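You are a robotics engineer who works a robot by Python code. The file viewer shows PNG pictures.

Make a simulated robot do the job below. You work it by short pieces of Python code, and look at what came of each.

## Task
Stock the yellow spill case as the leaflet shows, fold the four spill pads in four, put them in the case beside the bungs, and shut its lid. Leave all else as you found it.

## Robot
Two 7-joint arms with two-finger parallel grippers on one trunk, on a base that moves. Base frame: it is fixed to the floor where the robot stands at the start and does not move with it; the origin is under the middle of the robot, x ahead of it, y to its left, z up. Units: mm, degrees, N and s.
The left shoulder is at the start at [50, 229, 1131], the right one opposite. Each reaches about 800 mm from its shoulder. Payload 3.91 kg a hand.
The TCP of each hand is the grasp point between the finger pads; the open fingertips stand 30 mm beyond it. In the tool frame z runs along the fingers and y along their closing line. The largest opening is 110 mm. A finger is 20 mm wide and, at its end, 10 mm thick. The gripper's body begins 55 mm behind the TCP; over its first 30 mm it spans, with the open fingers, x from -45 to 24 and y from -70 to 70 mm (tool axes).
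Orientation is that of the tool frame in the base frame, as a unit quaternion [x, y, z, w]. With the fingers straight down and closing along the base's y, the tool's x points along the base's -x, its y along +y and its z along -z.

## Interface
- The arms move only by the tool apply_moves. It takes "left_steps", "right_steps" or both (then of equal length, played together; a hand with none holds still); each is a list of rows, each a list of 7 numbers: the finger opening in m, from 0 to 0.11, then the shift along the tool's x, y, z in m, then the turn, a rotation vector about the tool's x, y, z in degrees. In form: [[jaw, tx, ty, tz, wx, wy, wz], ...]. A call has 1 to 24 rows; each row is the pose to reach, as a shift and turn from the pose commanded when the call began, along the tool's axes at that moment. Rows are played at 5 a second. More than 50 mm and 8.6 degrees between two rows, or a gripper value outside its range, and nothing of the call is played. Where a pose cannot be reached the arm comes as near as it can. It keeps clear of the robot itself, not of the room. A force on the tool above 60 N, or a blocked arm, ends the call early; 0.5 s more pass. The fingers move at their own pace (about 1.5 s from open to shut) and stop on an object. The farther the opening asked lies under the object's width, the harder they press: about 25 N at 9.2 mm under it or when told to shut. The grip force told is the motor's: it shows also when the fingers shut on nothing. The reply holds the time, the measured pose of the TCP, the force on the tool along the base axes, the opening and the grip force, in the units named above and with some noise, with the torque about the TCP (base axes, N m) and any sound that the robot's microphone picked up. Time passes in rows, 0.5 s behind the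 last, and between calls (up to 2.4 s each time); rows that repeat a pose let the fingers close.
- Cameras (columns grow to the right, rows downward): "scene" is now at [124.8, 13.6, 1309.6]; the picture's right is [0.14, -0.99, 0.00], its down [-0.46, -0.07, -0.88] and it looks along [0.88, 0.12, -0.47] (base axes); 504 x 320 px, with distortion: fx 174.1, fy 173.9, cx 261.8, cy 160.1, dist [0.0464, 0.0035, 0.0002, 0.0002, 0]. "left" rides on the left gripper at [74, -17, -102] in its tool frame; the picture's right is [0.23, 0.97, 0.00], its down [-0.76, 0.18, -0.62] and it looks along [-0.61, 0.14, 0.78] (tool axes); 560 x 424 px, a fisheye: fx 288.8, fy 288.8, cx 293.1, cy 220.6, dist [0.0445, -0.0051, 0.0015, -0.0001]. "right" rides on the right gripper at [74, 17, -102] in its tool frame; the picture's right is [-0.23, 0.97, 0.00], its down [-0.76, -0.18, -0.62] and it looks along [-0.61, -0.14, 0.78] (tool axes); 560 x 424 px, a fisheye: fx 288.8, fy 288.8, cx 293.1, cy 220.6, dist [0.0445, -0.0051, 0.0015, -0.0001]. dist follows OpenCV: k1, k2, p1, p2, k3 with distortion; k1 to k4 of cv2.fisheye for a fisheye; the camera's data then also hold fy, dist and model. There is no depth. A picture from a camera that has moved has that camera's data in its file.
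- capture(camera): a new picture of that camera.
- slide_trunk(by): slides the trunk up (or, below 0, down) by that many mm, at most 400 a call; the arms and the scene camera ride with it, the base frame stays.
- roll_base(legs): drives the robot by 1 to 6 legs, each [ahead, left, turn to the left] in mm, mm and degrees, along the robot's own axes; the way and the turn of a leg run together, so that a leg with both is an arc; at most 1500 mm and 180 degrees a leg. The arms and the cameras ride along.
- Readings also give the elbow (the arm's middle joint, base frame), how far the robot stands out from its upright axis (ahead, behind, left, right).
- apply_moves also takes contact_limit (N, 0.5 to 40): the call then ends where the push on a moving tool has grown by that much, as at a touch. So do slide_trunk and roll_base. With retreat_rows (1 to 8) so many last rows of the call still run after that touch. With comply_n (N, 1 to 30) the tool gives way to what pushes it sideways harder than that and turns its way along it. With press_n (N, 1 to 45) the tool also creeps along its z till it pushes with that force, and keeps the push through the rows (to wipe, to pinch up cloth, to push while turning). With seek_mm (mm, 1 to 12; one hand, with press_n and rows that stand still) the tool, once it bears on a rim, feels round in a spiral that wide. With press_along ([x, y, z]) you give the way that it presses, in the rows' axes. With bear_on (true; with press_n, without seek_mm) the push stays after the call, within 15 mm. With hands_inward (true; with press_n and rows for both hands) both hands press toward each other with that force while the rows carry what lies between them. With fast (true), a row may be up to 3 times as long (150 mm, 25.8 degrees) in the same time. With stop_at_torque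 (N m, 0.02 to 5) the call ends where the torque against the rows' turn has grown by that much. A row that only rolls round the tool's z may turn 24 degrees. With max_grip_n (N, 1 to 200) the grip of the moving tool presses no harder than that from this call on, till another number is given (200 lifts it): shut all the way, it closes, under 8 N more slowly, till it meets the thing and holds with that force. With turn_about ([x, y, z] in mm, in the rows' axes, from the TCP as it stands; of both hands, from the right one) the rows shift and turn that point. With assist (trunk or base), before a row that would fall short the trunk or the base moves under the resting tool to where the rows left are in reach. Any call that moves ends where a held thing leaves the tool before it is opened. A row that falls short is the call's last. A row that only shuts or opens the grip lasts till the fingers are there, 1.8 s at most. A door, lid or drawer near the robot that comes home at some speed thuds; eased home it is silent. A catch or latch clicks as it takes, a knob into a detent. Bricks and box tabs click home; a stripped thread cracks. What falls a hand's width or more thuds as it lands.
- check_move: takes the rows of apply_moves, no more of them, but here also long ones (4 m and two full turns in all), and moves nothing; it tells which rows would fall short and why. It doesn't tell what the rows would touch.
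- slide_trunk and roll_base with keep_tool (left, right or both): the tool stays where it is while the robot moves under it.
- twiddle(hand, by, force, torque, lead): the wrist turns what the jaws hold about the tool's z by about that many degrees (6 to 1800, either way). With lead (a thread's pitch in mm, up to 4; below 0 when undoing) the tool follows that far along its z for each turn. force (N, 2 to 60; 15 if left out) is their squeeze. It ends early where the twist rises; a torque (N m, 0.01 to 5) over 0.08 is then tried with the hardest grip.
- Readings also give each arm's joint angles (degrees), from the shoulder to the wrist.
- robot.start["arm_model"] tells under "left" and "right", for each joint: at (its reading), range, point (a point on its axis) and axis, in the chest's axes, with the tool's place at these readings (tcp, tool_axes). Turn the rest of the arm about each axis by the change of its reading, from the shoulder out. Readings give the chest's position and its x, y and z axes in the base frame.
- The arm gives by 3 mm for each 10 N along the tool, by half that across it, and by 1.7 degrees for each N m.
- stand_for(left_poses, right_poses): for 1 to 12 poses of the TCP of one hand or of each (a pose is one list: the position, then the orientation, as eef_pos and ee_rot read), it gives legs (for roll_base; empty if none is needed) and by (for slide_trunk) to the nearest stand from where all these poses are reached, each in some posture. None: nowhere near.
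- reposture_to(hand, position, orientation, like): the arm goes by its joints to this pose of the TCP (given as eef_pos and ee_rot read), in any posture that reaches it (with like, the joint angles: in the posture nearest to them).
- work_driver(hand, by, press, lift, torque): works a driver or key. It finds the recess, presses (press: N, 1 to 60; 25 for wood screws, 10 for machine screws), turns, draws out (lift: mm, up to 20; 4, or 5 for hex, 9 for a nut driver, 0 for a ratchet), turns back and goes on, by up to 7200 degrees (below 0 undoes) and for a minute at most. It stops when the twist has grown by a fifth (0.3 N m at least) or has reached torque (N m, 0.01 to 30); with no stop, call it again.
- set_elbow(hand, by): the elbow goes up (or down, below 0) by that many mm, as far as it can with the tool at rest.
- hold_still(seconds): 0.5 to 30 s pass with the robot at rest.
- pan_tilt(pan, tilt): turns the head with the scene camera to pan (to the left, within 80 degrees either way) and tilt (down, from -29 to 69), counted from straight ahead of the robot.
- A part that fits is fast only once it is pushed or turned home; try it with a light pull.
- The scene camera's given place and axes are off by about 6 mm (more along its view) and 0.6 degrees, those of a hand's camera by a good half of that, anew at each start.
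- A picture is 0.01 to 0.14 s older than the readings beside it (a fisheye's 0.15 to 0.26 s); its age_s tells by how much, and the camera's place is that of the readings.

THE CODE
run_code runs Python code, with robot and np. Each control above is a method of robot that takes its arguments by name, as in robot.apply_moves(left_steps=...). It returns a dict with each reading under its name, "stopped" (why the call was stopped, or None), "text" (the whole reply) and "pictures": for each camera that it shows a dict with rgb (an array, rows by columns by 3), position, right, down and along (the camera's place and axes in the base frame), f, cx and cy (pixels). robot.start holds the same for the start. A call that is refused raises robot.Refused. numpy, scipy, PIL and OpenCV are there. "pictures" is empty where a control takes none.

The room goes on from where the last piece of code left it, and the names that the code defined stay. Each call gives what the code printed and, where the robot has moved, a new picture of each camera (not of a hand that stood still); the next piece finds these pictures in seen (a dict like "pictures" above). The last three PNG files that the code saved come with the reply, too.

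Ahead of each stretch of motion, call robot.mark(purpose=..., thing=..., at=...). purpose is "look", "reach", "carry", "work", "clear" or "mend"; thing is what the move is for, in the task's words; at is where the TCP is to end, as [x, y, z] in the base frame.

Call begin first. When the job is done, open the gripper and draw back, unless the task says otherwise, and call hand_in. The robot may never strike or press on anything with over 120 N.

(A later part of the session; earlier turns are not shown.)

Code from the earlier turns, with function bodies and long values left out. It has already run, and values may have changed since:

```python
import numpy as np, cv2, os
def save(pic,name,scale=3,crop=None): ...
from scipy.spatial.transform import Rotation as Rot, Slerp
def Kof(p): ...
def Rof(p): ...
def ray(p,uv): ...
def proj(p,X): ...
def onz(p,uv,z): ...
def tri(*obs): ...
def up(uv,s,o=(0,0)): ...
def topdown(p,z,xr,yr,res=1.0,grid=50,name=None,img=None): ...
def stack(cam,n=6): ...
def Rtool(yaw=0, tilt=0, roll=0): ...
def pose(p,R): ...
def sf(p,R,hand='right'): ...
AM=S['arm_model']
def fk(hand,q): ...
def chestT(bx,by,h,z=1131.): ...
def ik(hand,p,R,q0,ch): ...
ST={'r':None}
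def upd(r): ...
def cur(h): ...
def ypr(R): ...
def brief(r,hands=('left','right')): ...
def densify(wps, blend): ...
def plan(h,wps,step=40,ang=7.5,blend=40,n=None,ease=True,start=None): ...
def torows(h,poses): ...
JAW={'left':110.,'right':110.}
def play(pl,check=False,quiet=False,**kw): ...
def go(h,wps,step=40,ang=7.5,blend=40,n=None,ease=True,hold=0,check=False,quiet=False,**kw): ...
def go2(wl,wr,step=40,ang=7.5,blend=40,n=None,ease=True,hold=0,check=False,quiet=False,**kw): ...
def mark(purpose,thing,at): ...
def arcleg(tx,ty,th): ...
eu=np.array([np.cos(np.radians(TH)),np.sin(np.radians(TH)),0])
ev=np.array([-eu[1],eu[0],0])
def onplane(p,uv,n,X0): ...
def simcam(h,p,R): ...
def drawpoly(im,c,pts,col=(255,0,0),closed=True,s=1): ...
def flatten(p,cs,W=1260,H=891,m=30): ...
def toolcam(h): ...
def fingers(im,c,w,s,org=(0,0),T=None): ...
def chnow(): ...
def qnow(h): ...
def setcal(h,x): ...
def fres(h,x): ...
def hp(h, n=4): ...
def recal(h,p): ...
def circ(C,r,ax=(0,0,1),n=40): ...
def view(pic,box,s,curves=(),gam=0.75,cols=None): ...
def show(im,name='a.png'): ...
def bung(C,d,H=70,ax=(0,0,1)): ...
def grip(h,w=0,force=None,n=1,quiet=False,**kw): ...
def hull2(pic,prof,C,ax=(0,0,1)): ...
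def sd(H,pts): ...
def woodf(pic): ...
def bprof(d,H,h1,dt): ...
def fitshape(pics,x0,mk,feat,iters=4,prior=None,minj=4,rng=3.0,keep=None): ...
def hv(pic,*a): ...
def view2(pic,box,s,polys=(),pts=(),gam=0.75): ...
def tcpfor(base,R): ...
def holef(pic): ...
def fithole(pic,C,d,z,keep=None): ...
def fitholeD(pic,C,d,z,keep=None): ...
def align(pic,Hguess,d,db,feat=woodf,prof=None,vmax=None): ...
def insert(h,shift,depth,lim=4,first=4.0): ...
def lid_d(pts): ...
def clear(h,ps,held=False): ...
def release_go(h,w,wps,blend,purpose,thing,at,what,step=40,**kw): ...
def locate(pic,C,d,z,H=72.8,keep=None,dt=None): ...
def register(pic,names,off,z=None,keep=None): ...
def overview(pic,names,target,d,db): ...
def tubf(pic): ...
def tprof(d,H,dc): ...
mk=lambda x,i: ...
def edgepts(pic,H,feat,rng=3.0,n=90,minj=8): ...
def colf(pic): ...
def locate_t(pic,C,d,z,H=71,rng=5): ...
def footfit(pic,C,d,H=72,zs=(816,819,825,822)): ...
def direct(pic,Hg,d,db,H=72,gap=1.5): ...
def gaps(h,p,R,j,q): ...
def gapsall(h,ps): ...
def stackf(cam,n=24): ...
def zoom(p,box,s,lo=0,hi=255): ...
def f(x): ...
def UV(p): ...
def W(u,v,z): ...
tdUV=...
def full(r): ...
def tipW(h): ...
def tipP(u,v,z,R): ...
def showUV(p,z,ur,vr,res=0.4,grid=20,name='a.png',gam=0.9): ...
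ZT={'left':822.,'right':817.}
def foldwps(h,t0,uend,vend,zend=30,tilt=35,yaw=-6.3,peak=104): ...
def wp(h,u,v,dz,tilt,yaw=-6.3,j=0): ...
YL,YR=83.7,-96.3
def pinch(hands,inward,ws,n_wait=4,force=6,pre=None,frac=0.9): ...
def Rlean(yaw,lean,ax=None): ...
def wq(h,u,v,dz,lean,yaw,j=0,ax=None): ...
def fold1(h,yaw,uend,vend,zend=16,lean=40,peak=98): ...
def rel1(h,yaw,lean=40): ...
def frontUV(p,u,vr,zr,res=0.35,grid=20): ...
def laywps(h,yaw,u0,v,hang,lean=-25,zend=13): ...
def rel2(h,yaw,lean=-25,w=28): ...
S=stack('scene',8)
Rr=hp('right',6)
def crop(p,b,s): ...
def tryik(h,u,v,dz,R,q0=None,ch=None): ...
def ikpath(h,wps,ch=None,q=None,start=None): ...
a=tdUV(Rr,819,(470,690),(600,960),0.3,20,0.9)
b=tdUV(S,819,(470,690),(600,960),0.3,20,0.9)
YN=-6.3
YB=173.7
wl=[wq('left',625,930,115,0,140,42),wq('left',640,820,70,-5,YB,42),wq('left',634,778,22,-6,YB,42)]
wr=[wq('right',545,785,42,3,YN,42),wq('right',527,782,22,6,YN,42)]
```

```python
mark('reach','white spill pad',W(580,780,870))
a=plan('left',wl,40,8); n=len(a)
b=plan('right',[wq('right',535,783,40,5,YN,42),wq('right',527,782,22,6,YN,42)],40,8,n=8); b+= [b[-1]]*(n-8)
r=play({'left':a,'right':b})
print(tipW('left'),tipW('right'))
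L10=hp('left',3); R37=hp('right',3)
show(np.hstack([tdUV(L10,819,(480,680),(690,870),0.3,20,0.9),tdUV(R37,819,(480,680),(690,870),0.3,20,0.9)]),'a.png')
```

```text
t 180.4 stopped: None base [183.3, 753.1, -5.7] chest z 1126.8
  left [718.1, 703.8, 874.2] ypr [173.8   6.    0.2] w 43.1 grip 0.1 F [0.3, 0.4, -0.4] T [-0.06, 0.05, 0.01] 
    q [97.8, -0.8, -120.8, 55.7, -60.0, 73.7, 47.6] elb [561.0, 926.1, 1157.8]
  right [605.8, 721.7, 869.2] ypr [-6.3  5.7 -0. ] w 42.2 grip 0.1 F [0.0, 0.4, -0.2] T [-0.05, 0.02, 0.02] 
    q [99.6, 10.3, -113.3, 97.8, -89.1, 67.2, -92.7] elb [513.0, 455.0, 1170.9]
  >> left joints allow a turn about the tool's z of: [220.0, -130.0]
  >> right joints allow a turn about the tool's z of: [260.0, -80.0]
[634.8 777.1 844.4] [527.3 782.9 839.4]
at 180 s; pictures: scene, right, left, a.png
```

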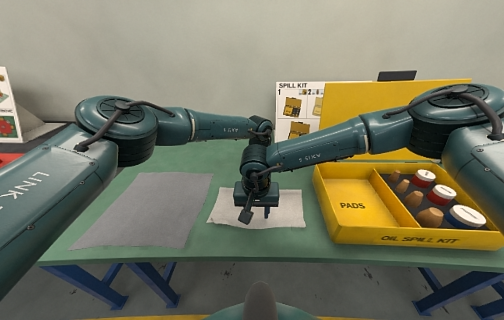

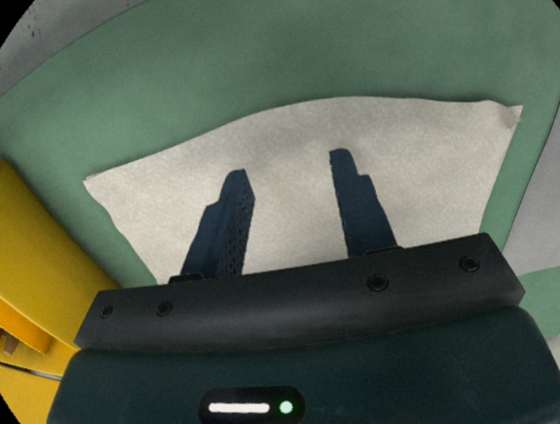

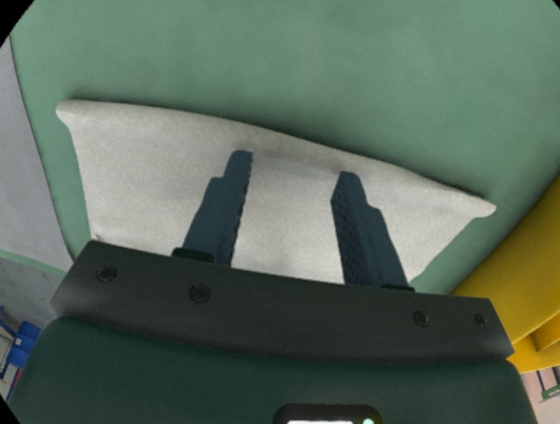

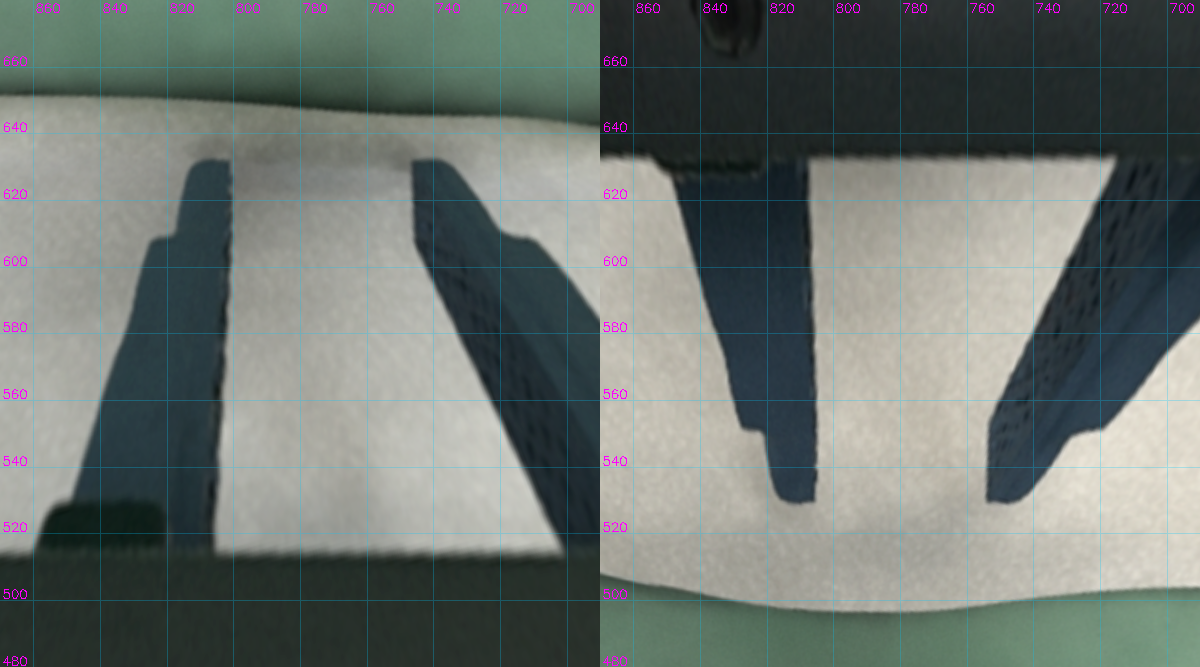

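```python
show(tdUV(L10,820,(500,690),(590,960),0.3,20,0.9),'a.png')
```

```text
at 180 s; pictures: a.png
```

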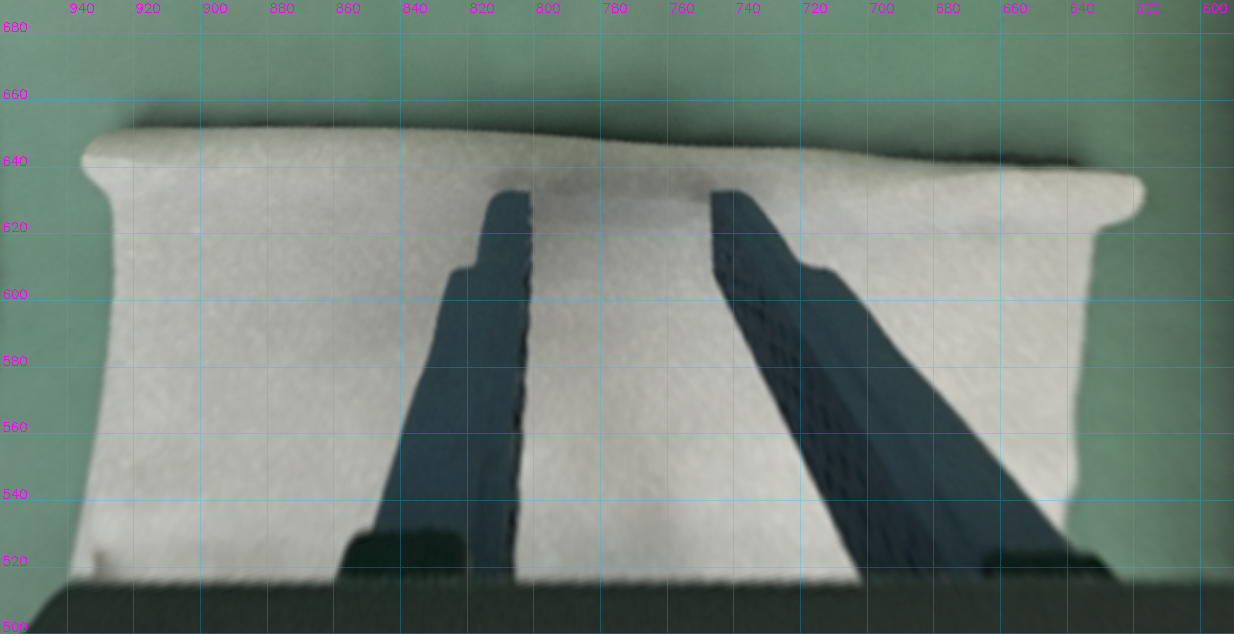

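```python
mark('reach','white spill pad',W(578,780,850))
r=go2([wq('left',630,779,6,-6,YB,42)],[wq('right',527,782,6,6,YN,42)],n=2,quiet=True)
mark('work','white spill pad',W(578,780,848))
ws=[38,34,30,26,22,18,14,11,8,0,0]
r=pinch(['left','right'],{'left':[0,0,0],'right':[0,0,0]},ws,n_wait=4,force=7)
print(tipW('left'),tipW('right'))
save(hp('left',2),'l.png',2); save(hp('right',2),'r.png',2)
```

```text
t 191.6 stopped: None base [183.3, 753.0, -5.7] chest z 1126.8
  left [712.6, 705.3, 852.9] ypr [173.8   5.9  -0.1] w 4.2 grip 9.1 F [-1.0, 0.1, 7.0] T [-0.02, 0.01, 0.0] 
    q [95.8, -0.8, -121.6, 56.3, -61.4, 71.7, 48.3] elb [562.2, 925.9, 1148.0]
  right [606.1, 720.5, 849.2] ypr [-6.2  6.1 -0. ] w 8.8 grip 20.6 F [0.0, -0.9, 7.1] T [-0.11, 0.05, 0.02] 
    q [97.4, 9.8, -114.7, 97.0, -91.7, 65.6, -92.1] elb [515.0, 456.9, 1158.1]
  >> left joints allow a turn about the tool's z of: [220.0, -130.0]
  >> right joints allow a turn about the tool's z of: [260.0, -80.0]
[629.2 778.2 823.1] [527.9 781.7 819.4]
at 192 s; pictures: scene, right, left, l.png, r.png
```

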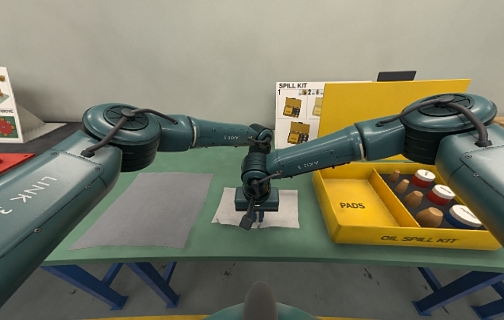

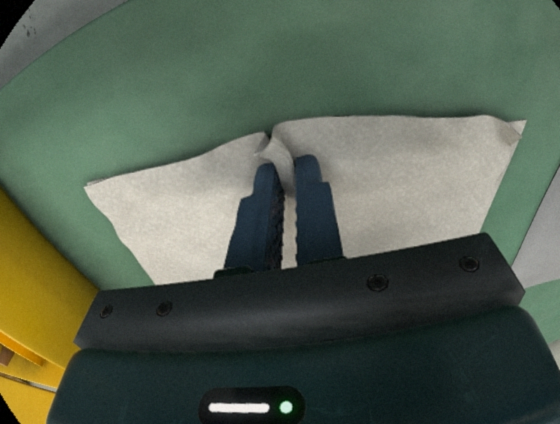

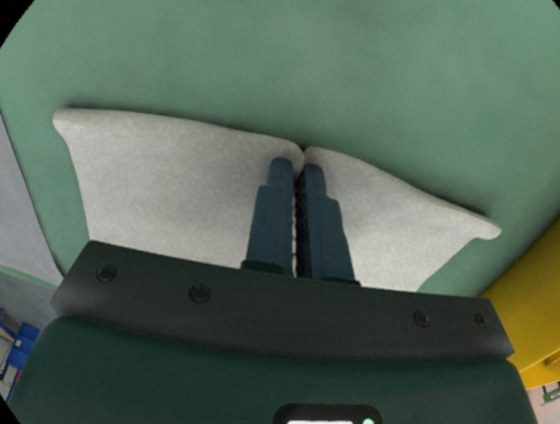

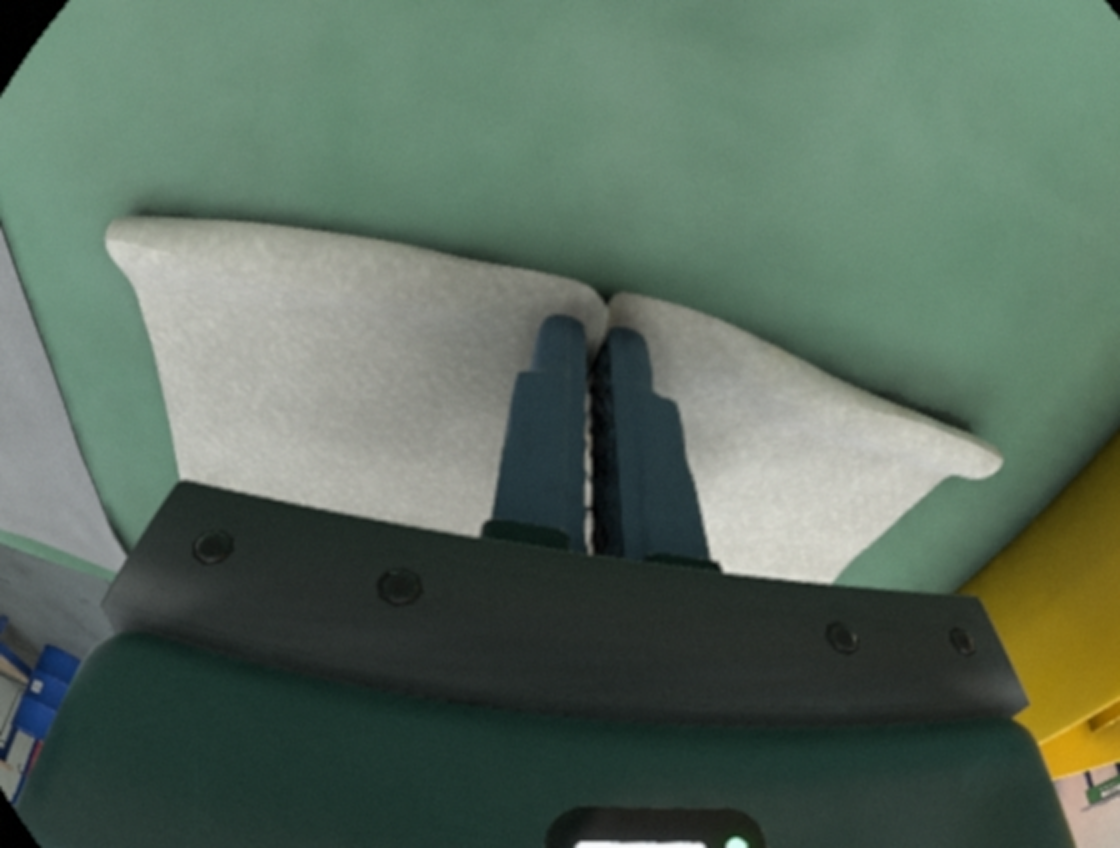

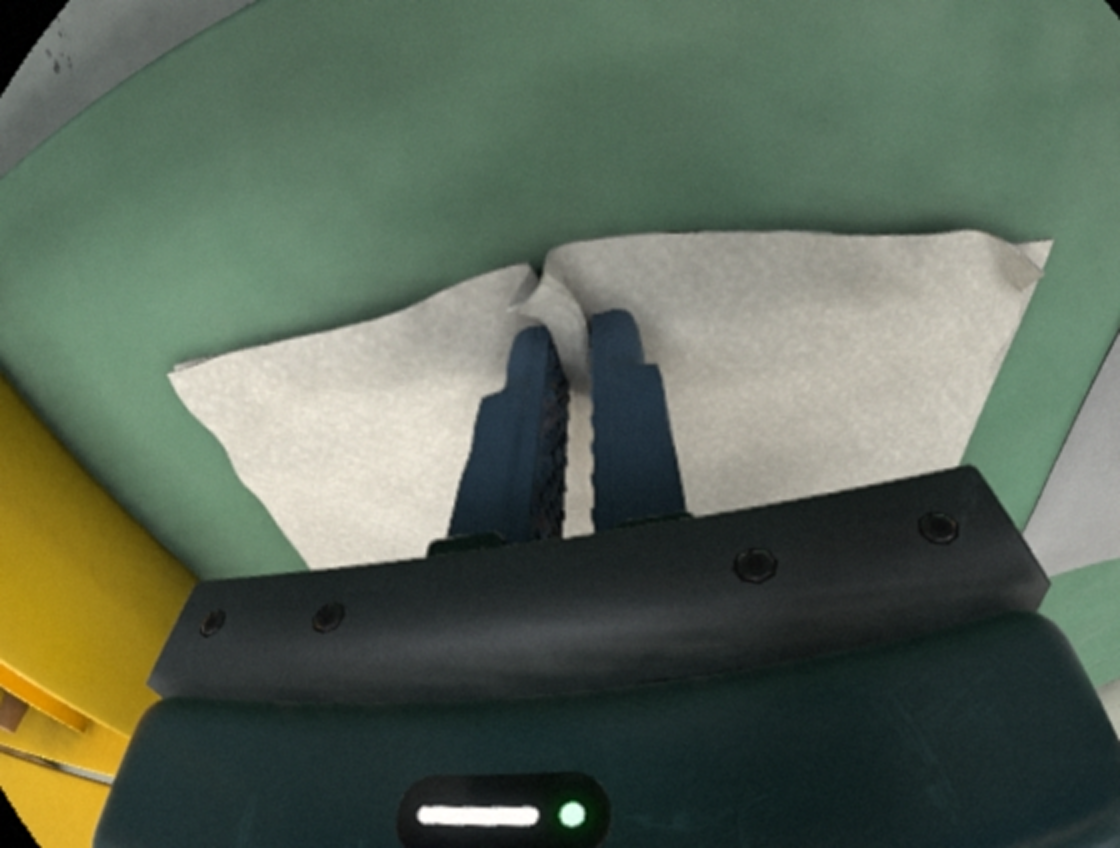

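```python
def chshift(du,dv):
    c,Rc=chnow(); return (c+du*eu+dv*ev,Rc)
for du,dv in [(24,-258),(24,-230),(0,-260)]:
    ch=chshift(du,dv)
    for h,u,ln,yw in [('left',611,-6,YB),('right',509,6,YN)]:
        q=qnow(h); out=[]
        for v,dz in [(550,230),(550,135),(490,75),(430,14)]:
            q,ep,er,J=tryik(h,u,v,dz,Rlean(yw,ln),q,ch); out.append((ep,er))
        print(du,dv,h,np.round(q),out)
mark('work','white spill pad',W(560,790,1030))
tl=tipW('left'); tr=tipW('right')
def both(uc,v,dz,sp=102,ln=6,j=0,roll=0):
    Rl=Rot.from_rotvec(np.radians(roll)*eu)*Rlean(YB,-ln); Rr_=Rot.from_rotvec(np.radians(roll)*eu)*Rlean(YN,ln)
    return (tipP(uc+sp/2,v-1.5,ZT['left']+dz,Rl),Rl,j),(tipP(uc-sp/2,v+1.5,ZT['right']+dz,Rr_),Rr_,j)
def goB(L_,**kw):
    return go2([x[0] for x in L_],[x[1] for x in L_],**kw)
r=goB([both(578,780,60),both(576,780,150),both(560,790,185)],step=22)
save(stack('scene',3),'s.png',3)
```

```text
24 -258 left [  96.  -12. -120.   54.  -60.   73.   57.] [(np.float64(0.0), np.float64(0.0)), (np.float64(0.0), np.float64(0.0)), (np.float64(0.0), np.float64(0.0)), (np.float64(0.0), np.float64(0.0))]
24 -258 right [ 101.   28. -118.  118.  -98.   66.  -89.] [(np.float64(0.0), np.float64(0.0)), (np.float64(0.0), np.float64(0.0)), (np.float64(0.0), np.float64(0.0)), (np.float64(0.0), np.float64(0.0))]
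24 -230 left [  95.  -18. -119.   46.  -59.   75.   56.] [(np.float64(0.0), np.float64(0.0)), (np.float64(0.0), np.float64(0.0)), (np.float64(0.0), np.float64(0.0)), (np.float64(0.0), np.float64(0.0))]
24 -230 right [ 101.   33. -118.  120.  -99.   66.  -92.] [(np.float64(0.0), np.float64(0.0)), (np.float64(0.0), np.float64(0.0)), (np.float64(0.0), np.float64(0.0)), (np.float64(0.0), np.float64(0.0))]
0 -260 left [  94.  -14. -119.   44.  -60.   76.   51.] [(np.float64(0.0), np.float64(0.0)), (np.float64(0.0), np.float64(0.0)), (np.float64(0.0), np.float64(0.0)), (np.float64(0.0), np.float64(0.0))]
0 -260 right [ 100.   27. -116.  113.  -96.   66.  -93.] [(np.float64(0.0), np.float64(0.0)), (np.float64(0.0), np.float64(0.0)), (np.float64(0.0), np.float64(0.0)), (np.float64(0.0), np.float64(0.0))]
t 194.1 stopped: None base [183.3, 753.0, -5.7] chest z 1127.2
  left [696.2, 719.2, 1033.1] ypr [173.3   6.1   0.4] w 4.2 grip 8.6 F [0.0, 0.4, -0.4] T [-0.01, 0.03, 0.0] 
    q [114.0, 5.7, -112.8, 64.8, -54.8, 87.0, 50.8] elb [542.0, 961.9, 1245.8]
  right [588.6, 731.6, 1028.3] ypr [-6.3  6.   0.1] w 8.8 grip 20.4 F [0.1, 0.2, -0.5] T [-0.01, 0.01, 0.01] 
    q [114.1, 12.7, -99.9, 99.6, -73.3, 81.7, -95.0] elb [488.1, 445.1, 1250.1]
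  >> left joints allow a turn about the tool's z of: [230.0, -130.0]
  >> right joints allow a turn about the tool's z of: [310.0, -80.0]
at 195 s; pictures: scene, right, left, s.png
```

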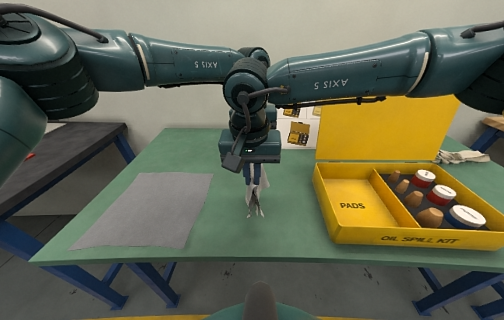

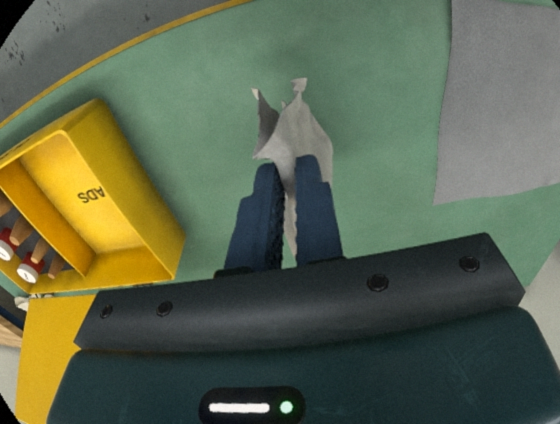

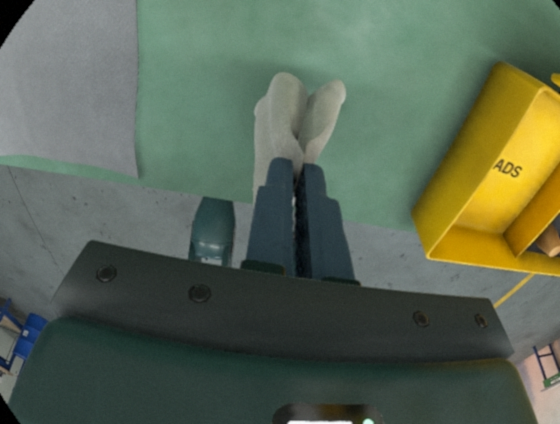

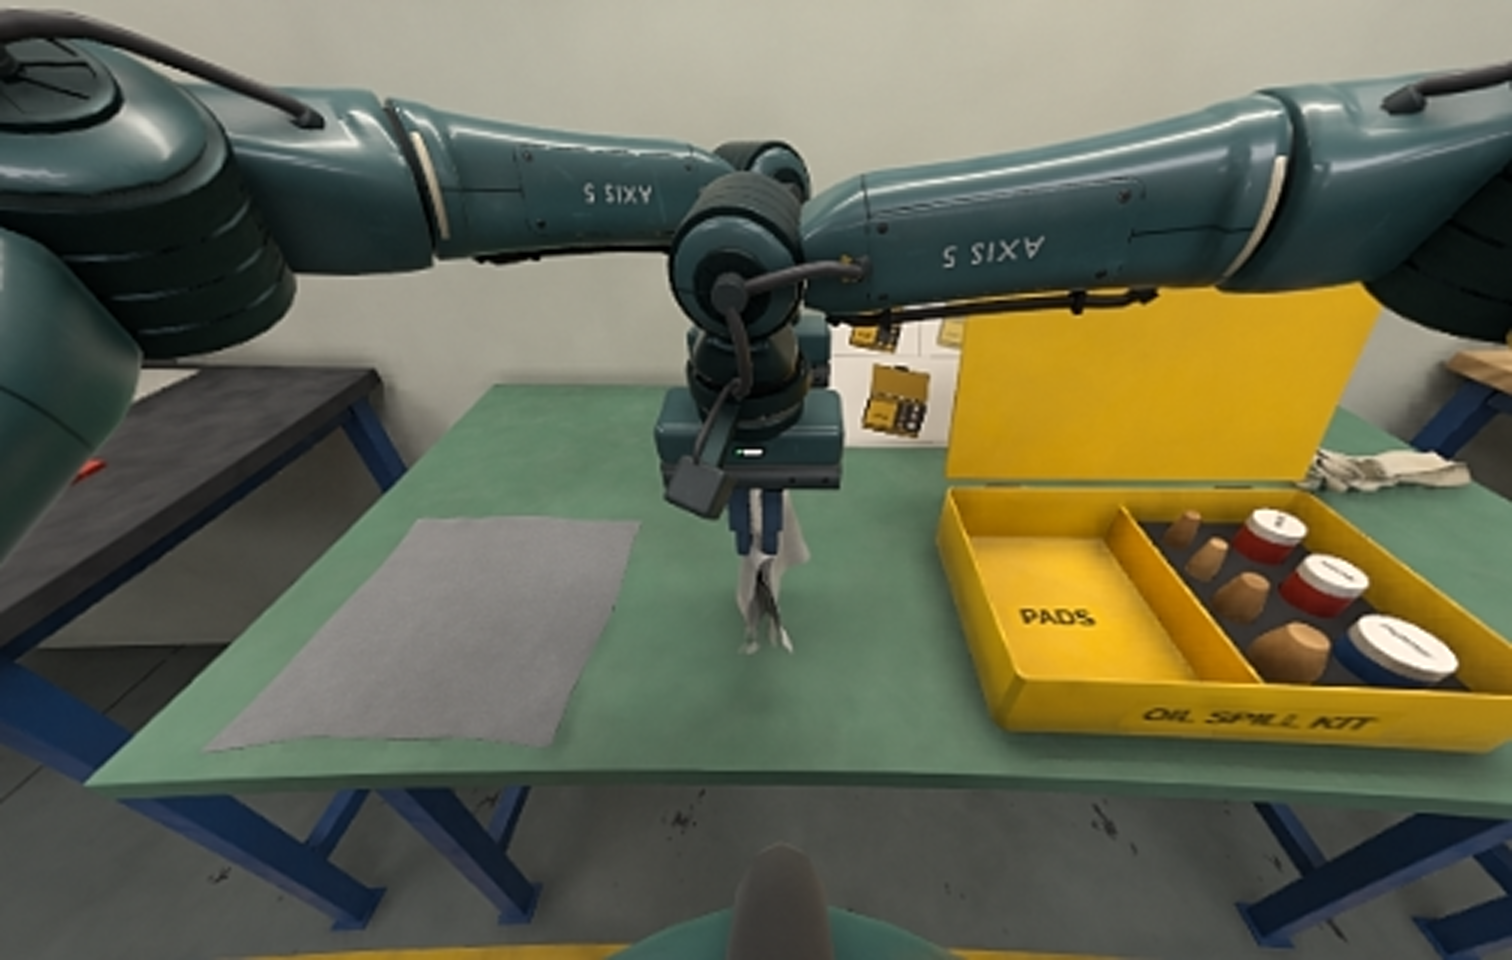

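```python
mark('carry','white spill pad',W(560,542,1090))
r=goB([both(560,800,243)],step=25,quiet=True)
bx,by,hd=ST['r']['robot x, y, heading']; t=np.array([bx,by,0])-258*ev
r=upd(robot.roll_base(legs=[arcleg(t[0],t[1],hd)])); brief(r,('left','right'))
print(tipW('left'),tipW('right'))
S=stack('scene',4); L11=hp('left',3); R38=hp('right',3)
save(S,'s.png',3)
show(np.hstack([tdUV(p,903,(440,740),(340,620),0.5,20,0.9) for p in (L11,R38,S)]),'a.png')
show(np.hstack([tdUV(p,823,(440,740),(340,620),0.5,20,0.9) for p in (L11,R38,S)]),'b.png')
```

```text
t 199.1 stopped: None base [157.0, 490.3, -5.4] chest z 1127.2
  left [670.3, 465.2, 1094.3] ypr [173.8   6.1  -0.4] w 4.2 grip 9.5 F [-0.7, 0.7, -0.5] T [-0.06, -0.03, 0.01] 
    q [118.5, 5.3, -110.3, 60.0, -52.7, 94.8, 49.1] elb [505.2, 698.0, 1269.0]
  right [562.3, 479.9, 1089.8] ypr [-6.4  6.   0.1] w 8.8 grip 20.0 F [0.2, 0.4, -0.4] T [-0.05, 0.0, 0.01] 
    q [118.5, 10.8, -94.7, 93.5, -68.0, 88.4, -97.6] elb [451.7, 195.1, 1272.7]
[ 612.9  535.1 1064.5] [ 510.3  537.9 1060. ]
at 200 s; pictures: scene, right, left, s.png, a.png, b.png
```

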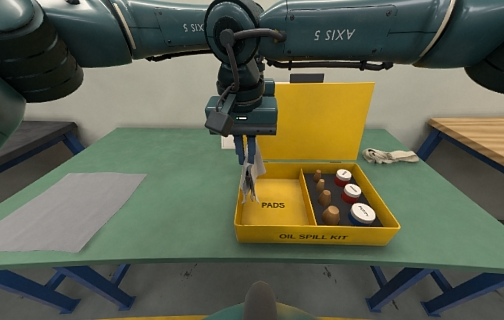

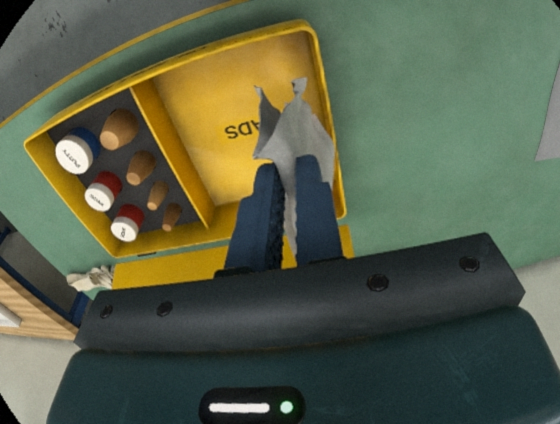

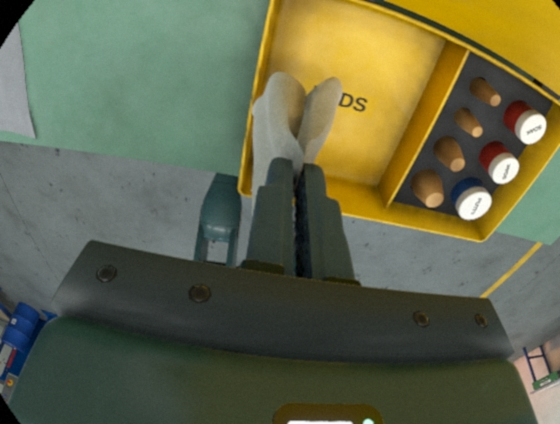

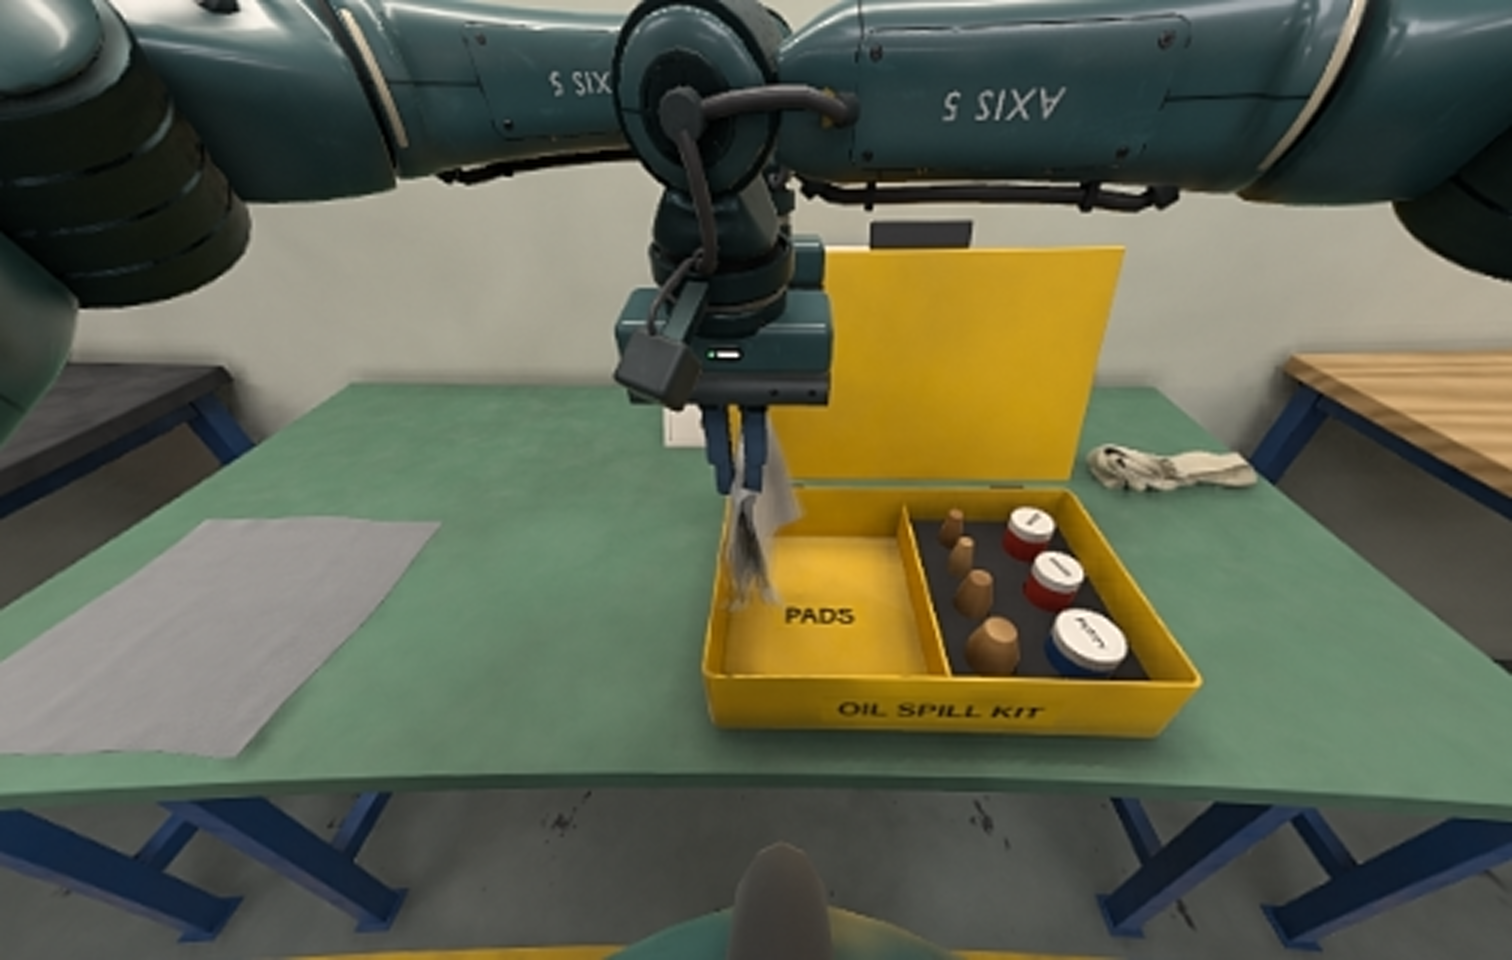

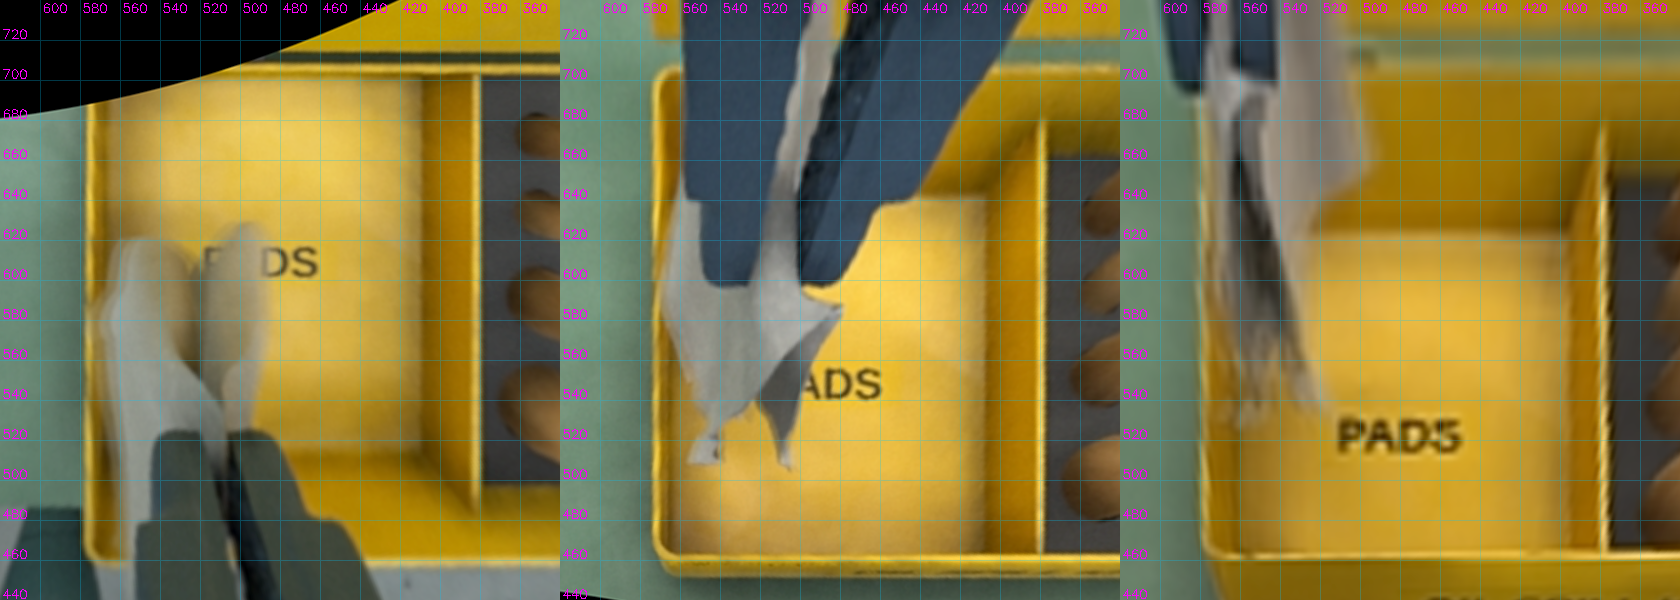

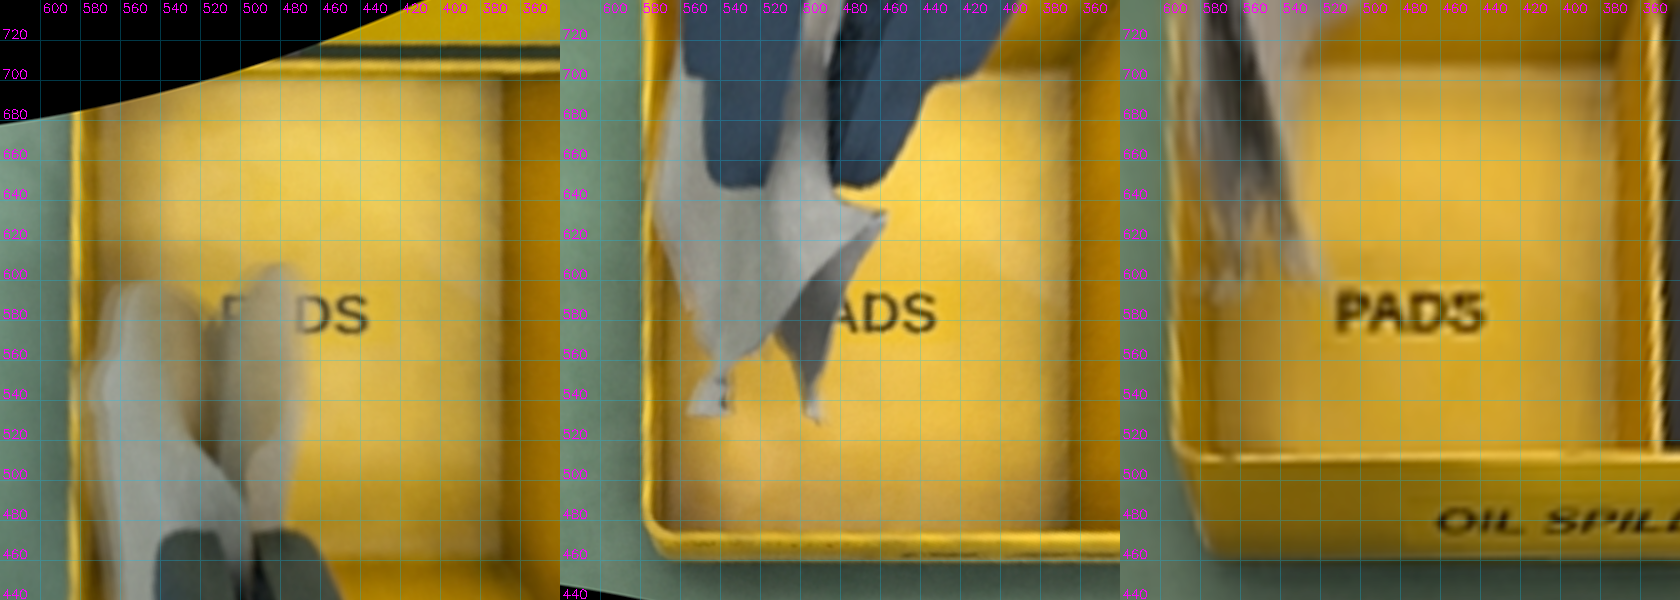

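```python
mark('carry','white spill pad',W(558,422,865))
Lw=[both(559,548,180),both(558,546,141),both(558,512,124,roll=1),both(558,422,16,roll=6)]
a=plan('left',[x[0] for x in Lw],18,7.5,15); n=len(a); b=plan('right',[x[1] for x in Lw],18,7.5,15,n=n)
gapsall('left',a); gapsall('right',b)
r=play({'left':a,'right':b},check=True)
```

```text
min body/cam/arm gap [79. 13. 73.] ik 0.0 q7 49.0 54.0
min body/cam/arm gap [178. 265. 201.] ik 0.0 q7 -96.0 -91.0
17 rows; every row is in reach
at 200 s; pictures: scene
```

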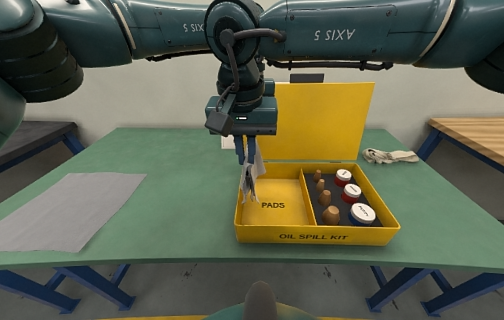

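```python
Lw=[both(557,548,180),both(556,546,141),both(555,512,124,roll=1),both(554,422,16,roll=6)]
a=plan('left',[x[0] for x in Lw],18,7.5,15); n=len(a); b=plan('right',[x[1] for x in Lw],18,7.5,15,n=n)
r=play({'left':a,'right':b})
print(tipW('left'),tipW('right'))
L12=hp('left',2); R39=hp('right',2); save(L12,'l.png',2); save(R39,'r.png',2)
```

```text
t 204.4 stopped: None base [157.0, 490.0, -5.4] chest z 1128.2
  left [649.3, 348.5, 868.2] ypr [174.4   6.1  -5.6] w 4.2 grip 9.1 F [-0.3, 0.7, 0.4] T [-0.06, -0.01, 0.03] 
    q [92.6, -19.4, -119.0, 38.8, -62.9, 82.0, 53.0] elb [503.2, 568.0, 1131.1]
  right [542.7, 363.8, 862.5] ypr [-6.8  5.9  5.8] w 8.6 grip 20.2 F [0.2, 0.3, 0.1] T [-0.04, 0.02, 0.01] 
    q [99.5, 32.7, -116.0, 116.4, -97.9, 61.6, -94.1] elb [438.0, 81.0, 1164.1]
  >> left joints allow a turn about the tool's z of: [220.0, -120.0]
  >> right joints allow a turn about the tool's z of: [270.0, -80.0]
[604.6 419.5 838.5] [503.3 423.3 832.8]
at 204 s; pictures: scene, right, left, l.png, r.png
```

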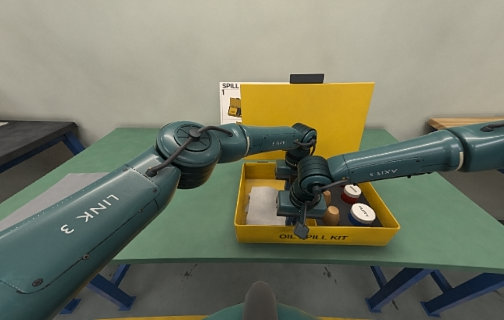

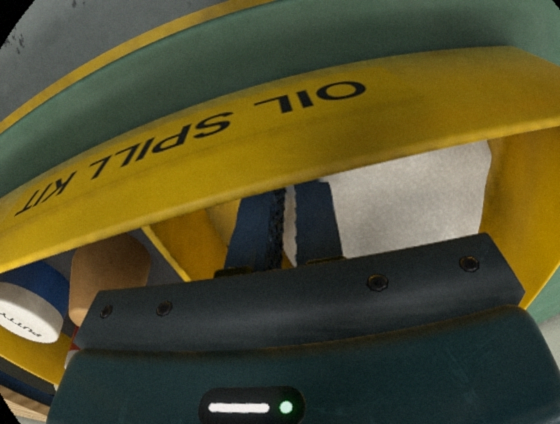

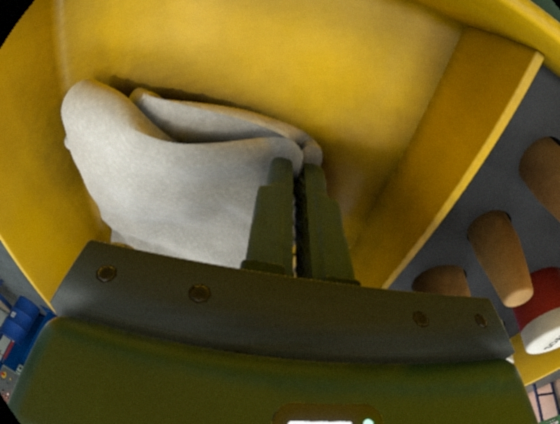

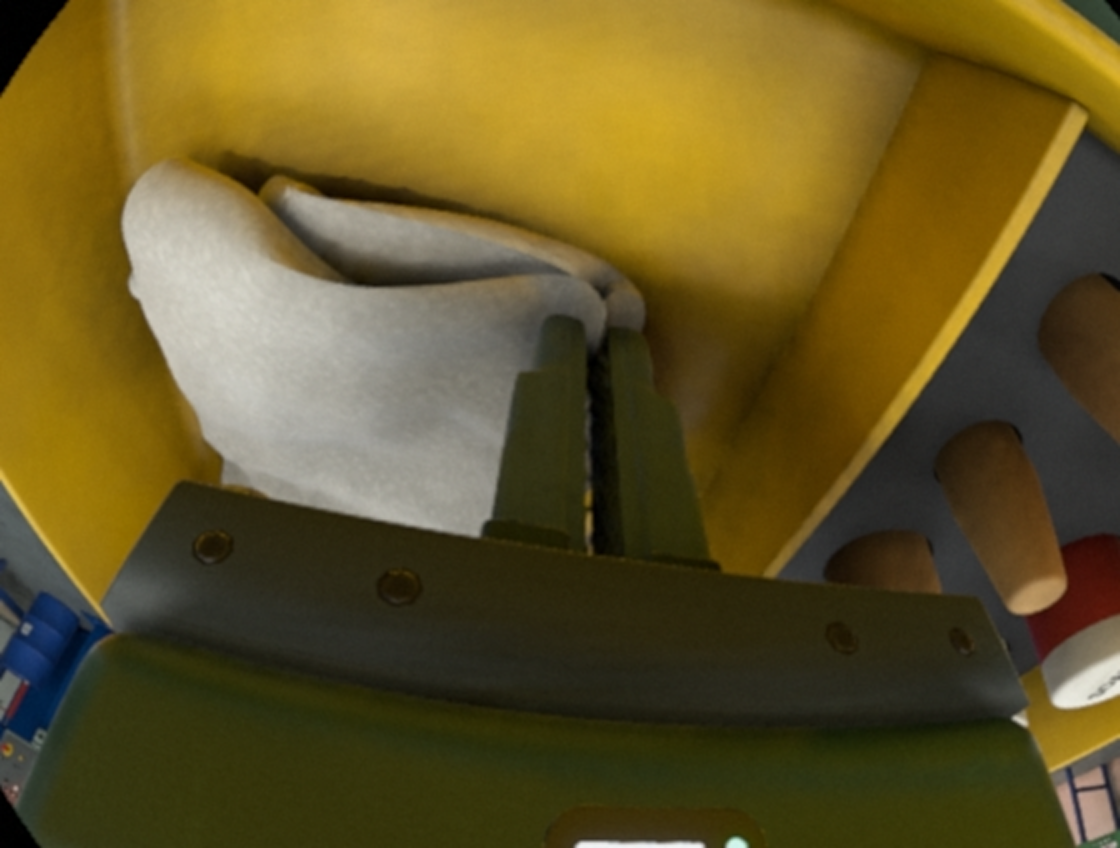

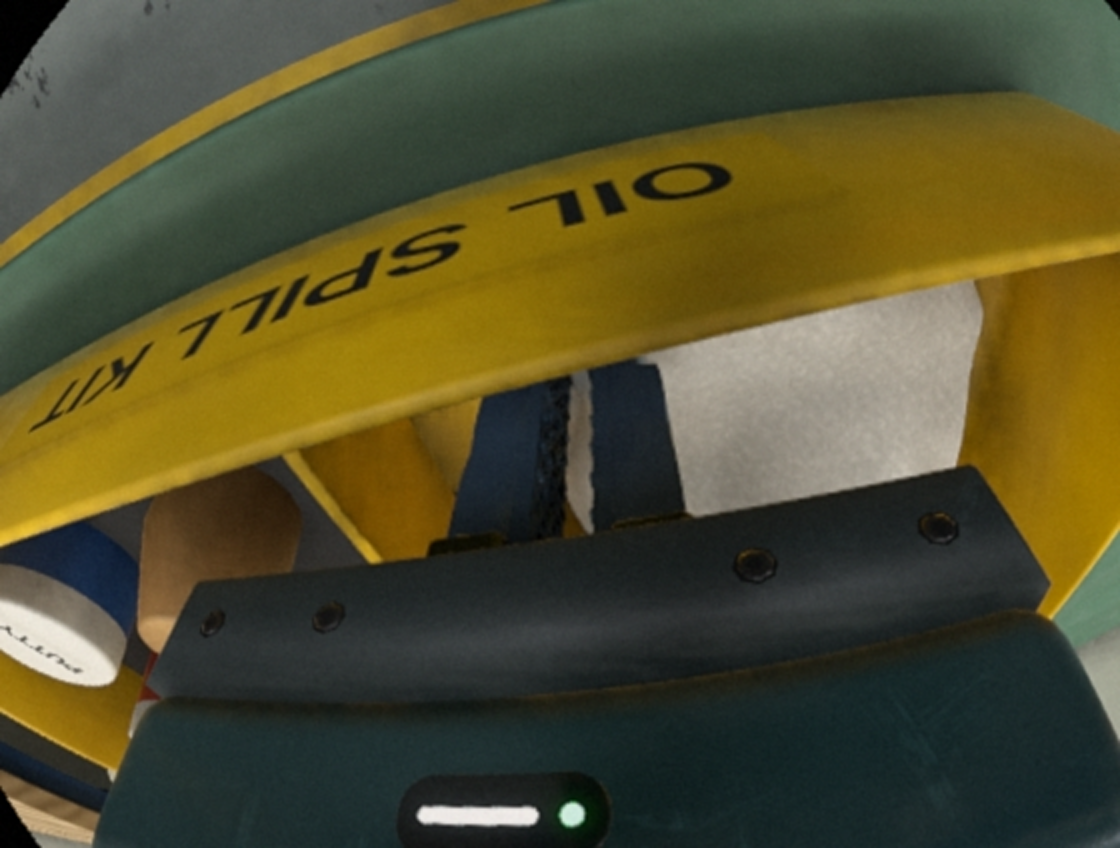

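```python
mark('clear','white spill pad',W(590,504,990))
rel=[both(554,421,19,j=16,roll=6),both(554,419,23,j=26,roll=6),both(554,417,30,j=27,roll=6),both(554,416,42,j=28,roll=5),both(554,418,62,j=30,roll=3)]
a=[x[0] for x in rel]; b=[x[1] for x in rel]
vb=UV(np.r_[ST['r']['robot x, y, heading'][:2],0])[1]; print(vb)
wl=[wq('left',608,440,125,-5,YB,36),wq('left',605,540,150,-2,140,42),wq('left',590,vb+128,150,0,YL,42)]
wr=[wq('right',500,420,115,6,YN,36),wq('right',520,385,150,3,-40,42),wq('right',590,vb-128,150,0,YR,42)]
n=15
a+=plan('left',wl,40,8,40,n=n,start=a[-1]); b+=plan('right',wr,40,8,40,n=n,start=b[-1])
print([round(x[2]) for x in a])
def handpts(p,R,h):
    s=-1 if h=='left' else 1
    body=[(x,y,z) for x in np.linspace(-45,24,5) for y in np.linspace(-62,62,7) for z in (-55,-85,-110)]
    cam=[(78+dx,17*s+dy,-106+dz) for dx in (-20,20) for dy in (-18,18) for dz in (-18,18)]
    wr_=[(45*np.cos(t),45*np.sin(t),z) for t in np.linspace(0,2*np.pi,12) for z in (-130,-160,-190,-220)]
    return p+R.apply(body+cam+wr_)
from scipy.spatial.distance import cdist
def hh(a,b): return [int(cdist(handpts(x[0],x[1],'left'),handpts(y[0],y[1],'right')).min()) for x,y in zip(a,b)]
print(hh(a,b)); gapsall('left',a); gapsall('right',b)
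r=play({'left':a,'right':b},check=True)
```

```text
504.0898711922801
[16, 26, 27, 28, 30, 12, 32, 37, 38, 40, 41, 42, 42, 42, 42, 42, 42, 42, 42, 42]
[30, 30, 30, 30, 30, 32, 30, 20, 8, 12, 37, 51, 53, 68, 54, 58, 59, 41, 56, 60]
min body/cam/arm gap [83. 17. 78.] ik 0.0 q7 -32.0 55.0
min body/cam/arm gap [115. 146. 150.] ik 0.0 q7 -96.0 -33.0
20 rows; every row is in reach
at 204 s; pictures: scene
```

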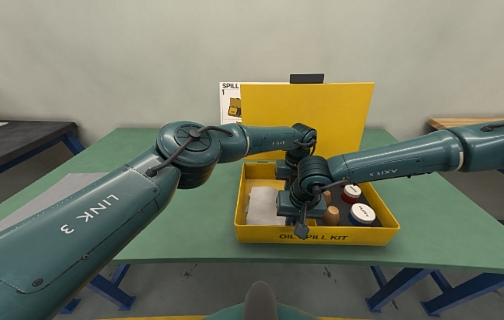

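```python
def planfrom(h,st,wps,**kw):
    j0=JAW[h]; JAW[h]=st[2]
    try: return plan(h,wps,start=st,**kw)
    finally: JAW[h]=j0
a=[x[0] for x in rel]; b=[x[1] for x in rel]
wl=[wq('left',610,432,120,-5,YB,34),wq('left',612,520,150,-4,YB-8,40),wq('left',604,605,150,-1,130,42),wq('left',590,vb+128,150,0,YL,42)]
wr=[wq('right',499,418,115,6,YN,34),wq('right',497,385,150,5,YN-12,40),wq('right',535,376,150,2,-55,42),wq('right',590,vb-128,150,0,YR,42)]
n=17
a+=planfrom('left',a[-1],wl,step=40,ang=8,blend=40,n=n); b+=planfrom('right',b[-1],wr,step=40,ang=8,blend=40,n=n)
g=hh(a,b); print(g,[round(x[2]) for x in a]); gapsall('left',a); gapsall('right',b)
if min(g)>=22:
    r=play({'left':a,'right':b})
    S=stack('scene',3); L13=hp('left',3); R40=hp('right',3)
    show(np.hstack([tdUV(p,826,(440,740),(340,620),0.5,20,0.9) for p in (L13,R40,S)]),'b.png'); save(S,'s.png',3)
```

```text
[30, 30, 30, 30, 30, 33, 37, 33, 14, 42, 62, 78, 88, 96, 107, 91, 85, 91, 66, 52, 60, 60] [16, 26, 27, 28, 30, 31, 34, 36, 39, 40, 41, 41, 41, 42, 42, 42, 42, 42, 42, 42, 42, 42]
min body/cam/arm gap [83. 17. 78.] ik 0.0 q7 -32.0 55.0
min body/cam/arm gap [115. 146. 150.] ik 0.0 q7 -96.0 -33.0
at 204 s; pictures: none, as the robot has not moved
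```

```python
a=[x[0] for x in rel]; b=[x[1] for x in rel]
wl=[wq('left',611,432,120,-6,YB,34),wq('left',614,520,150,-6,YB,40),wq('left',604,605,150,-1,135,42),wq('left',590,vb+128,150,0,YL,42)]
wr=[wq('right',498,418,115,6,YN,34),wq('right',495,385,150,6,YN,40),wq('right',530,376,150,2,-52,42),wq('right',590,vb-128,150,0,YR,42)]
n=18
a+=planfrom('left',a[-1],wl,step=40,ang=8,blend=40,n=n); b+=planfrom('right',b[-1],wr,step=40,ang=8,blend=40,n=n)
g=hh(a,b); print(g); gapsall('left',a); gapsall('right',b)
if min(g)>=22:
    r=play({'left':a,'right':b})
    S=stack('scene',3); L13=hp('left',3); R40=hp('right',3)
    show(np.hstack([tdUV(p,826,(440,740),(340,620),0.5,20,0.9) for p in (L13,R40,S)]),'b.png'); save(S,'s.png',3)
```

```text
[30, 30, 30, 30, 30, 34, 40, 44, 35, 36, 57, 75, 90, 99, 106, 111, 95, 87, 91, 68, 53, 60, 60]
min body/cam/arm gap [83. 17. 78.] ik 0.0 q7 -32.0 54.0
min body/cam/arm gap [115. 146. 150.] ik 0.0 q7 -99.0 -33.0
t 209.3 stopped: None base [157.0, 490.0, -5.4] chest z 1127.3
  left [655.0, 563.7, 1003.0] ypr [83.1  0.3  0. ] w 40.5 grip 0.0 F [0.0, 0.1, -0.1] T [-0.01, 0.01, 0.0] 
    q [109.5, 29.3, -105.2, 90.9, -73.3, 84.8, -32.8] elb [507.1, 822.8, 1216.1]
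  right [627.3, 308.8, 997.0] ypr [-96.3  -0.3   0.1] w 41.4 grip 0.0 F [0.0, 0.4, -0.4] T [-0.07, 0.01, 0.01] 
    q [114.9, 31.0, -113.7, 93.4, -69.0, 78.9, -33.1] elb [424.0, 91.0, 1235.9]
  >> left joints allow a turn about the tool's z of: [140.0, -220.0]
  >> right joints allow a turn about the tool's z of: [220.0, -140.0]
at 209 s; pictures: scene, right, left, b.png, s.png
```

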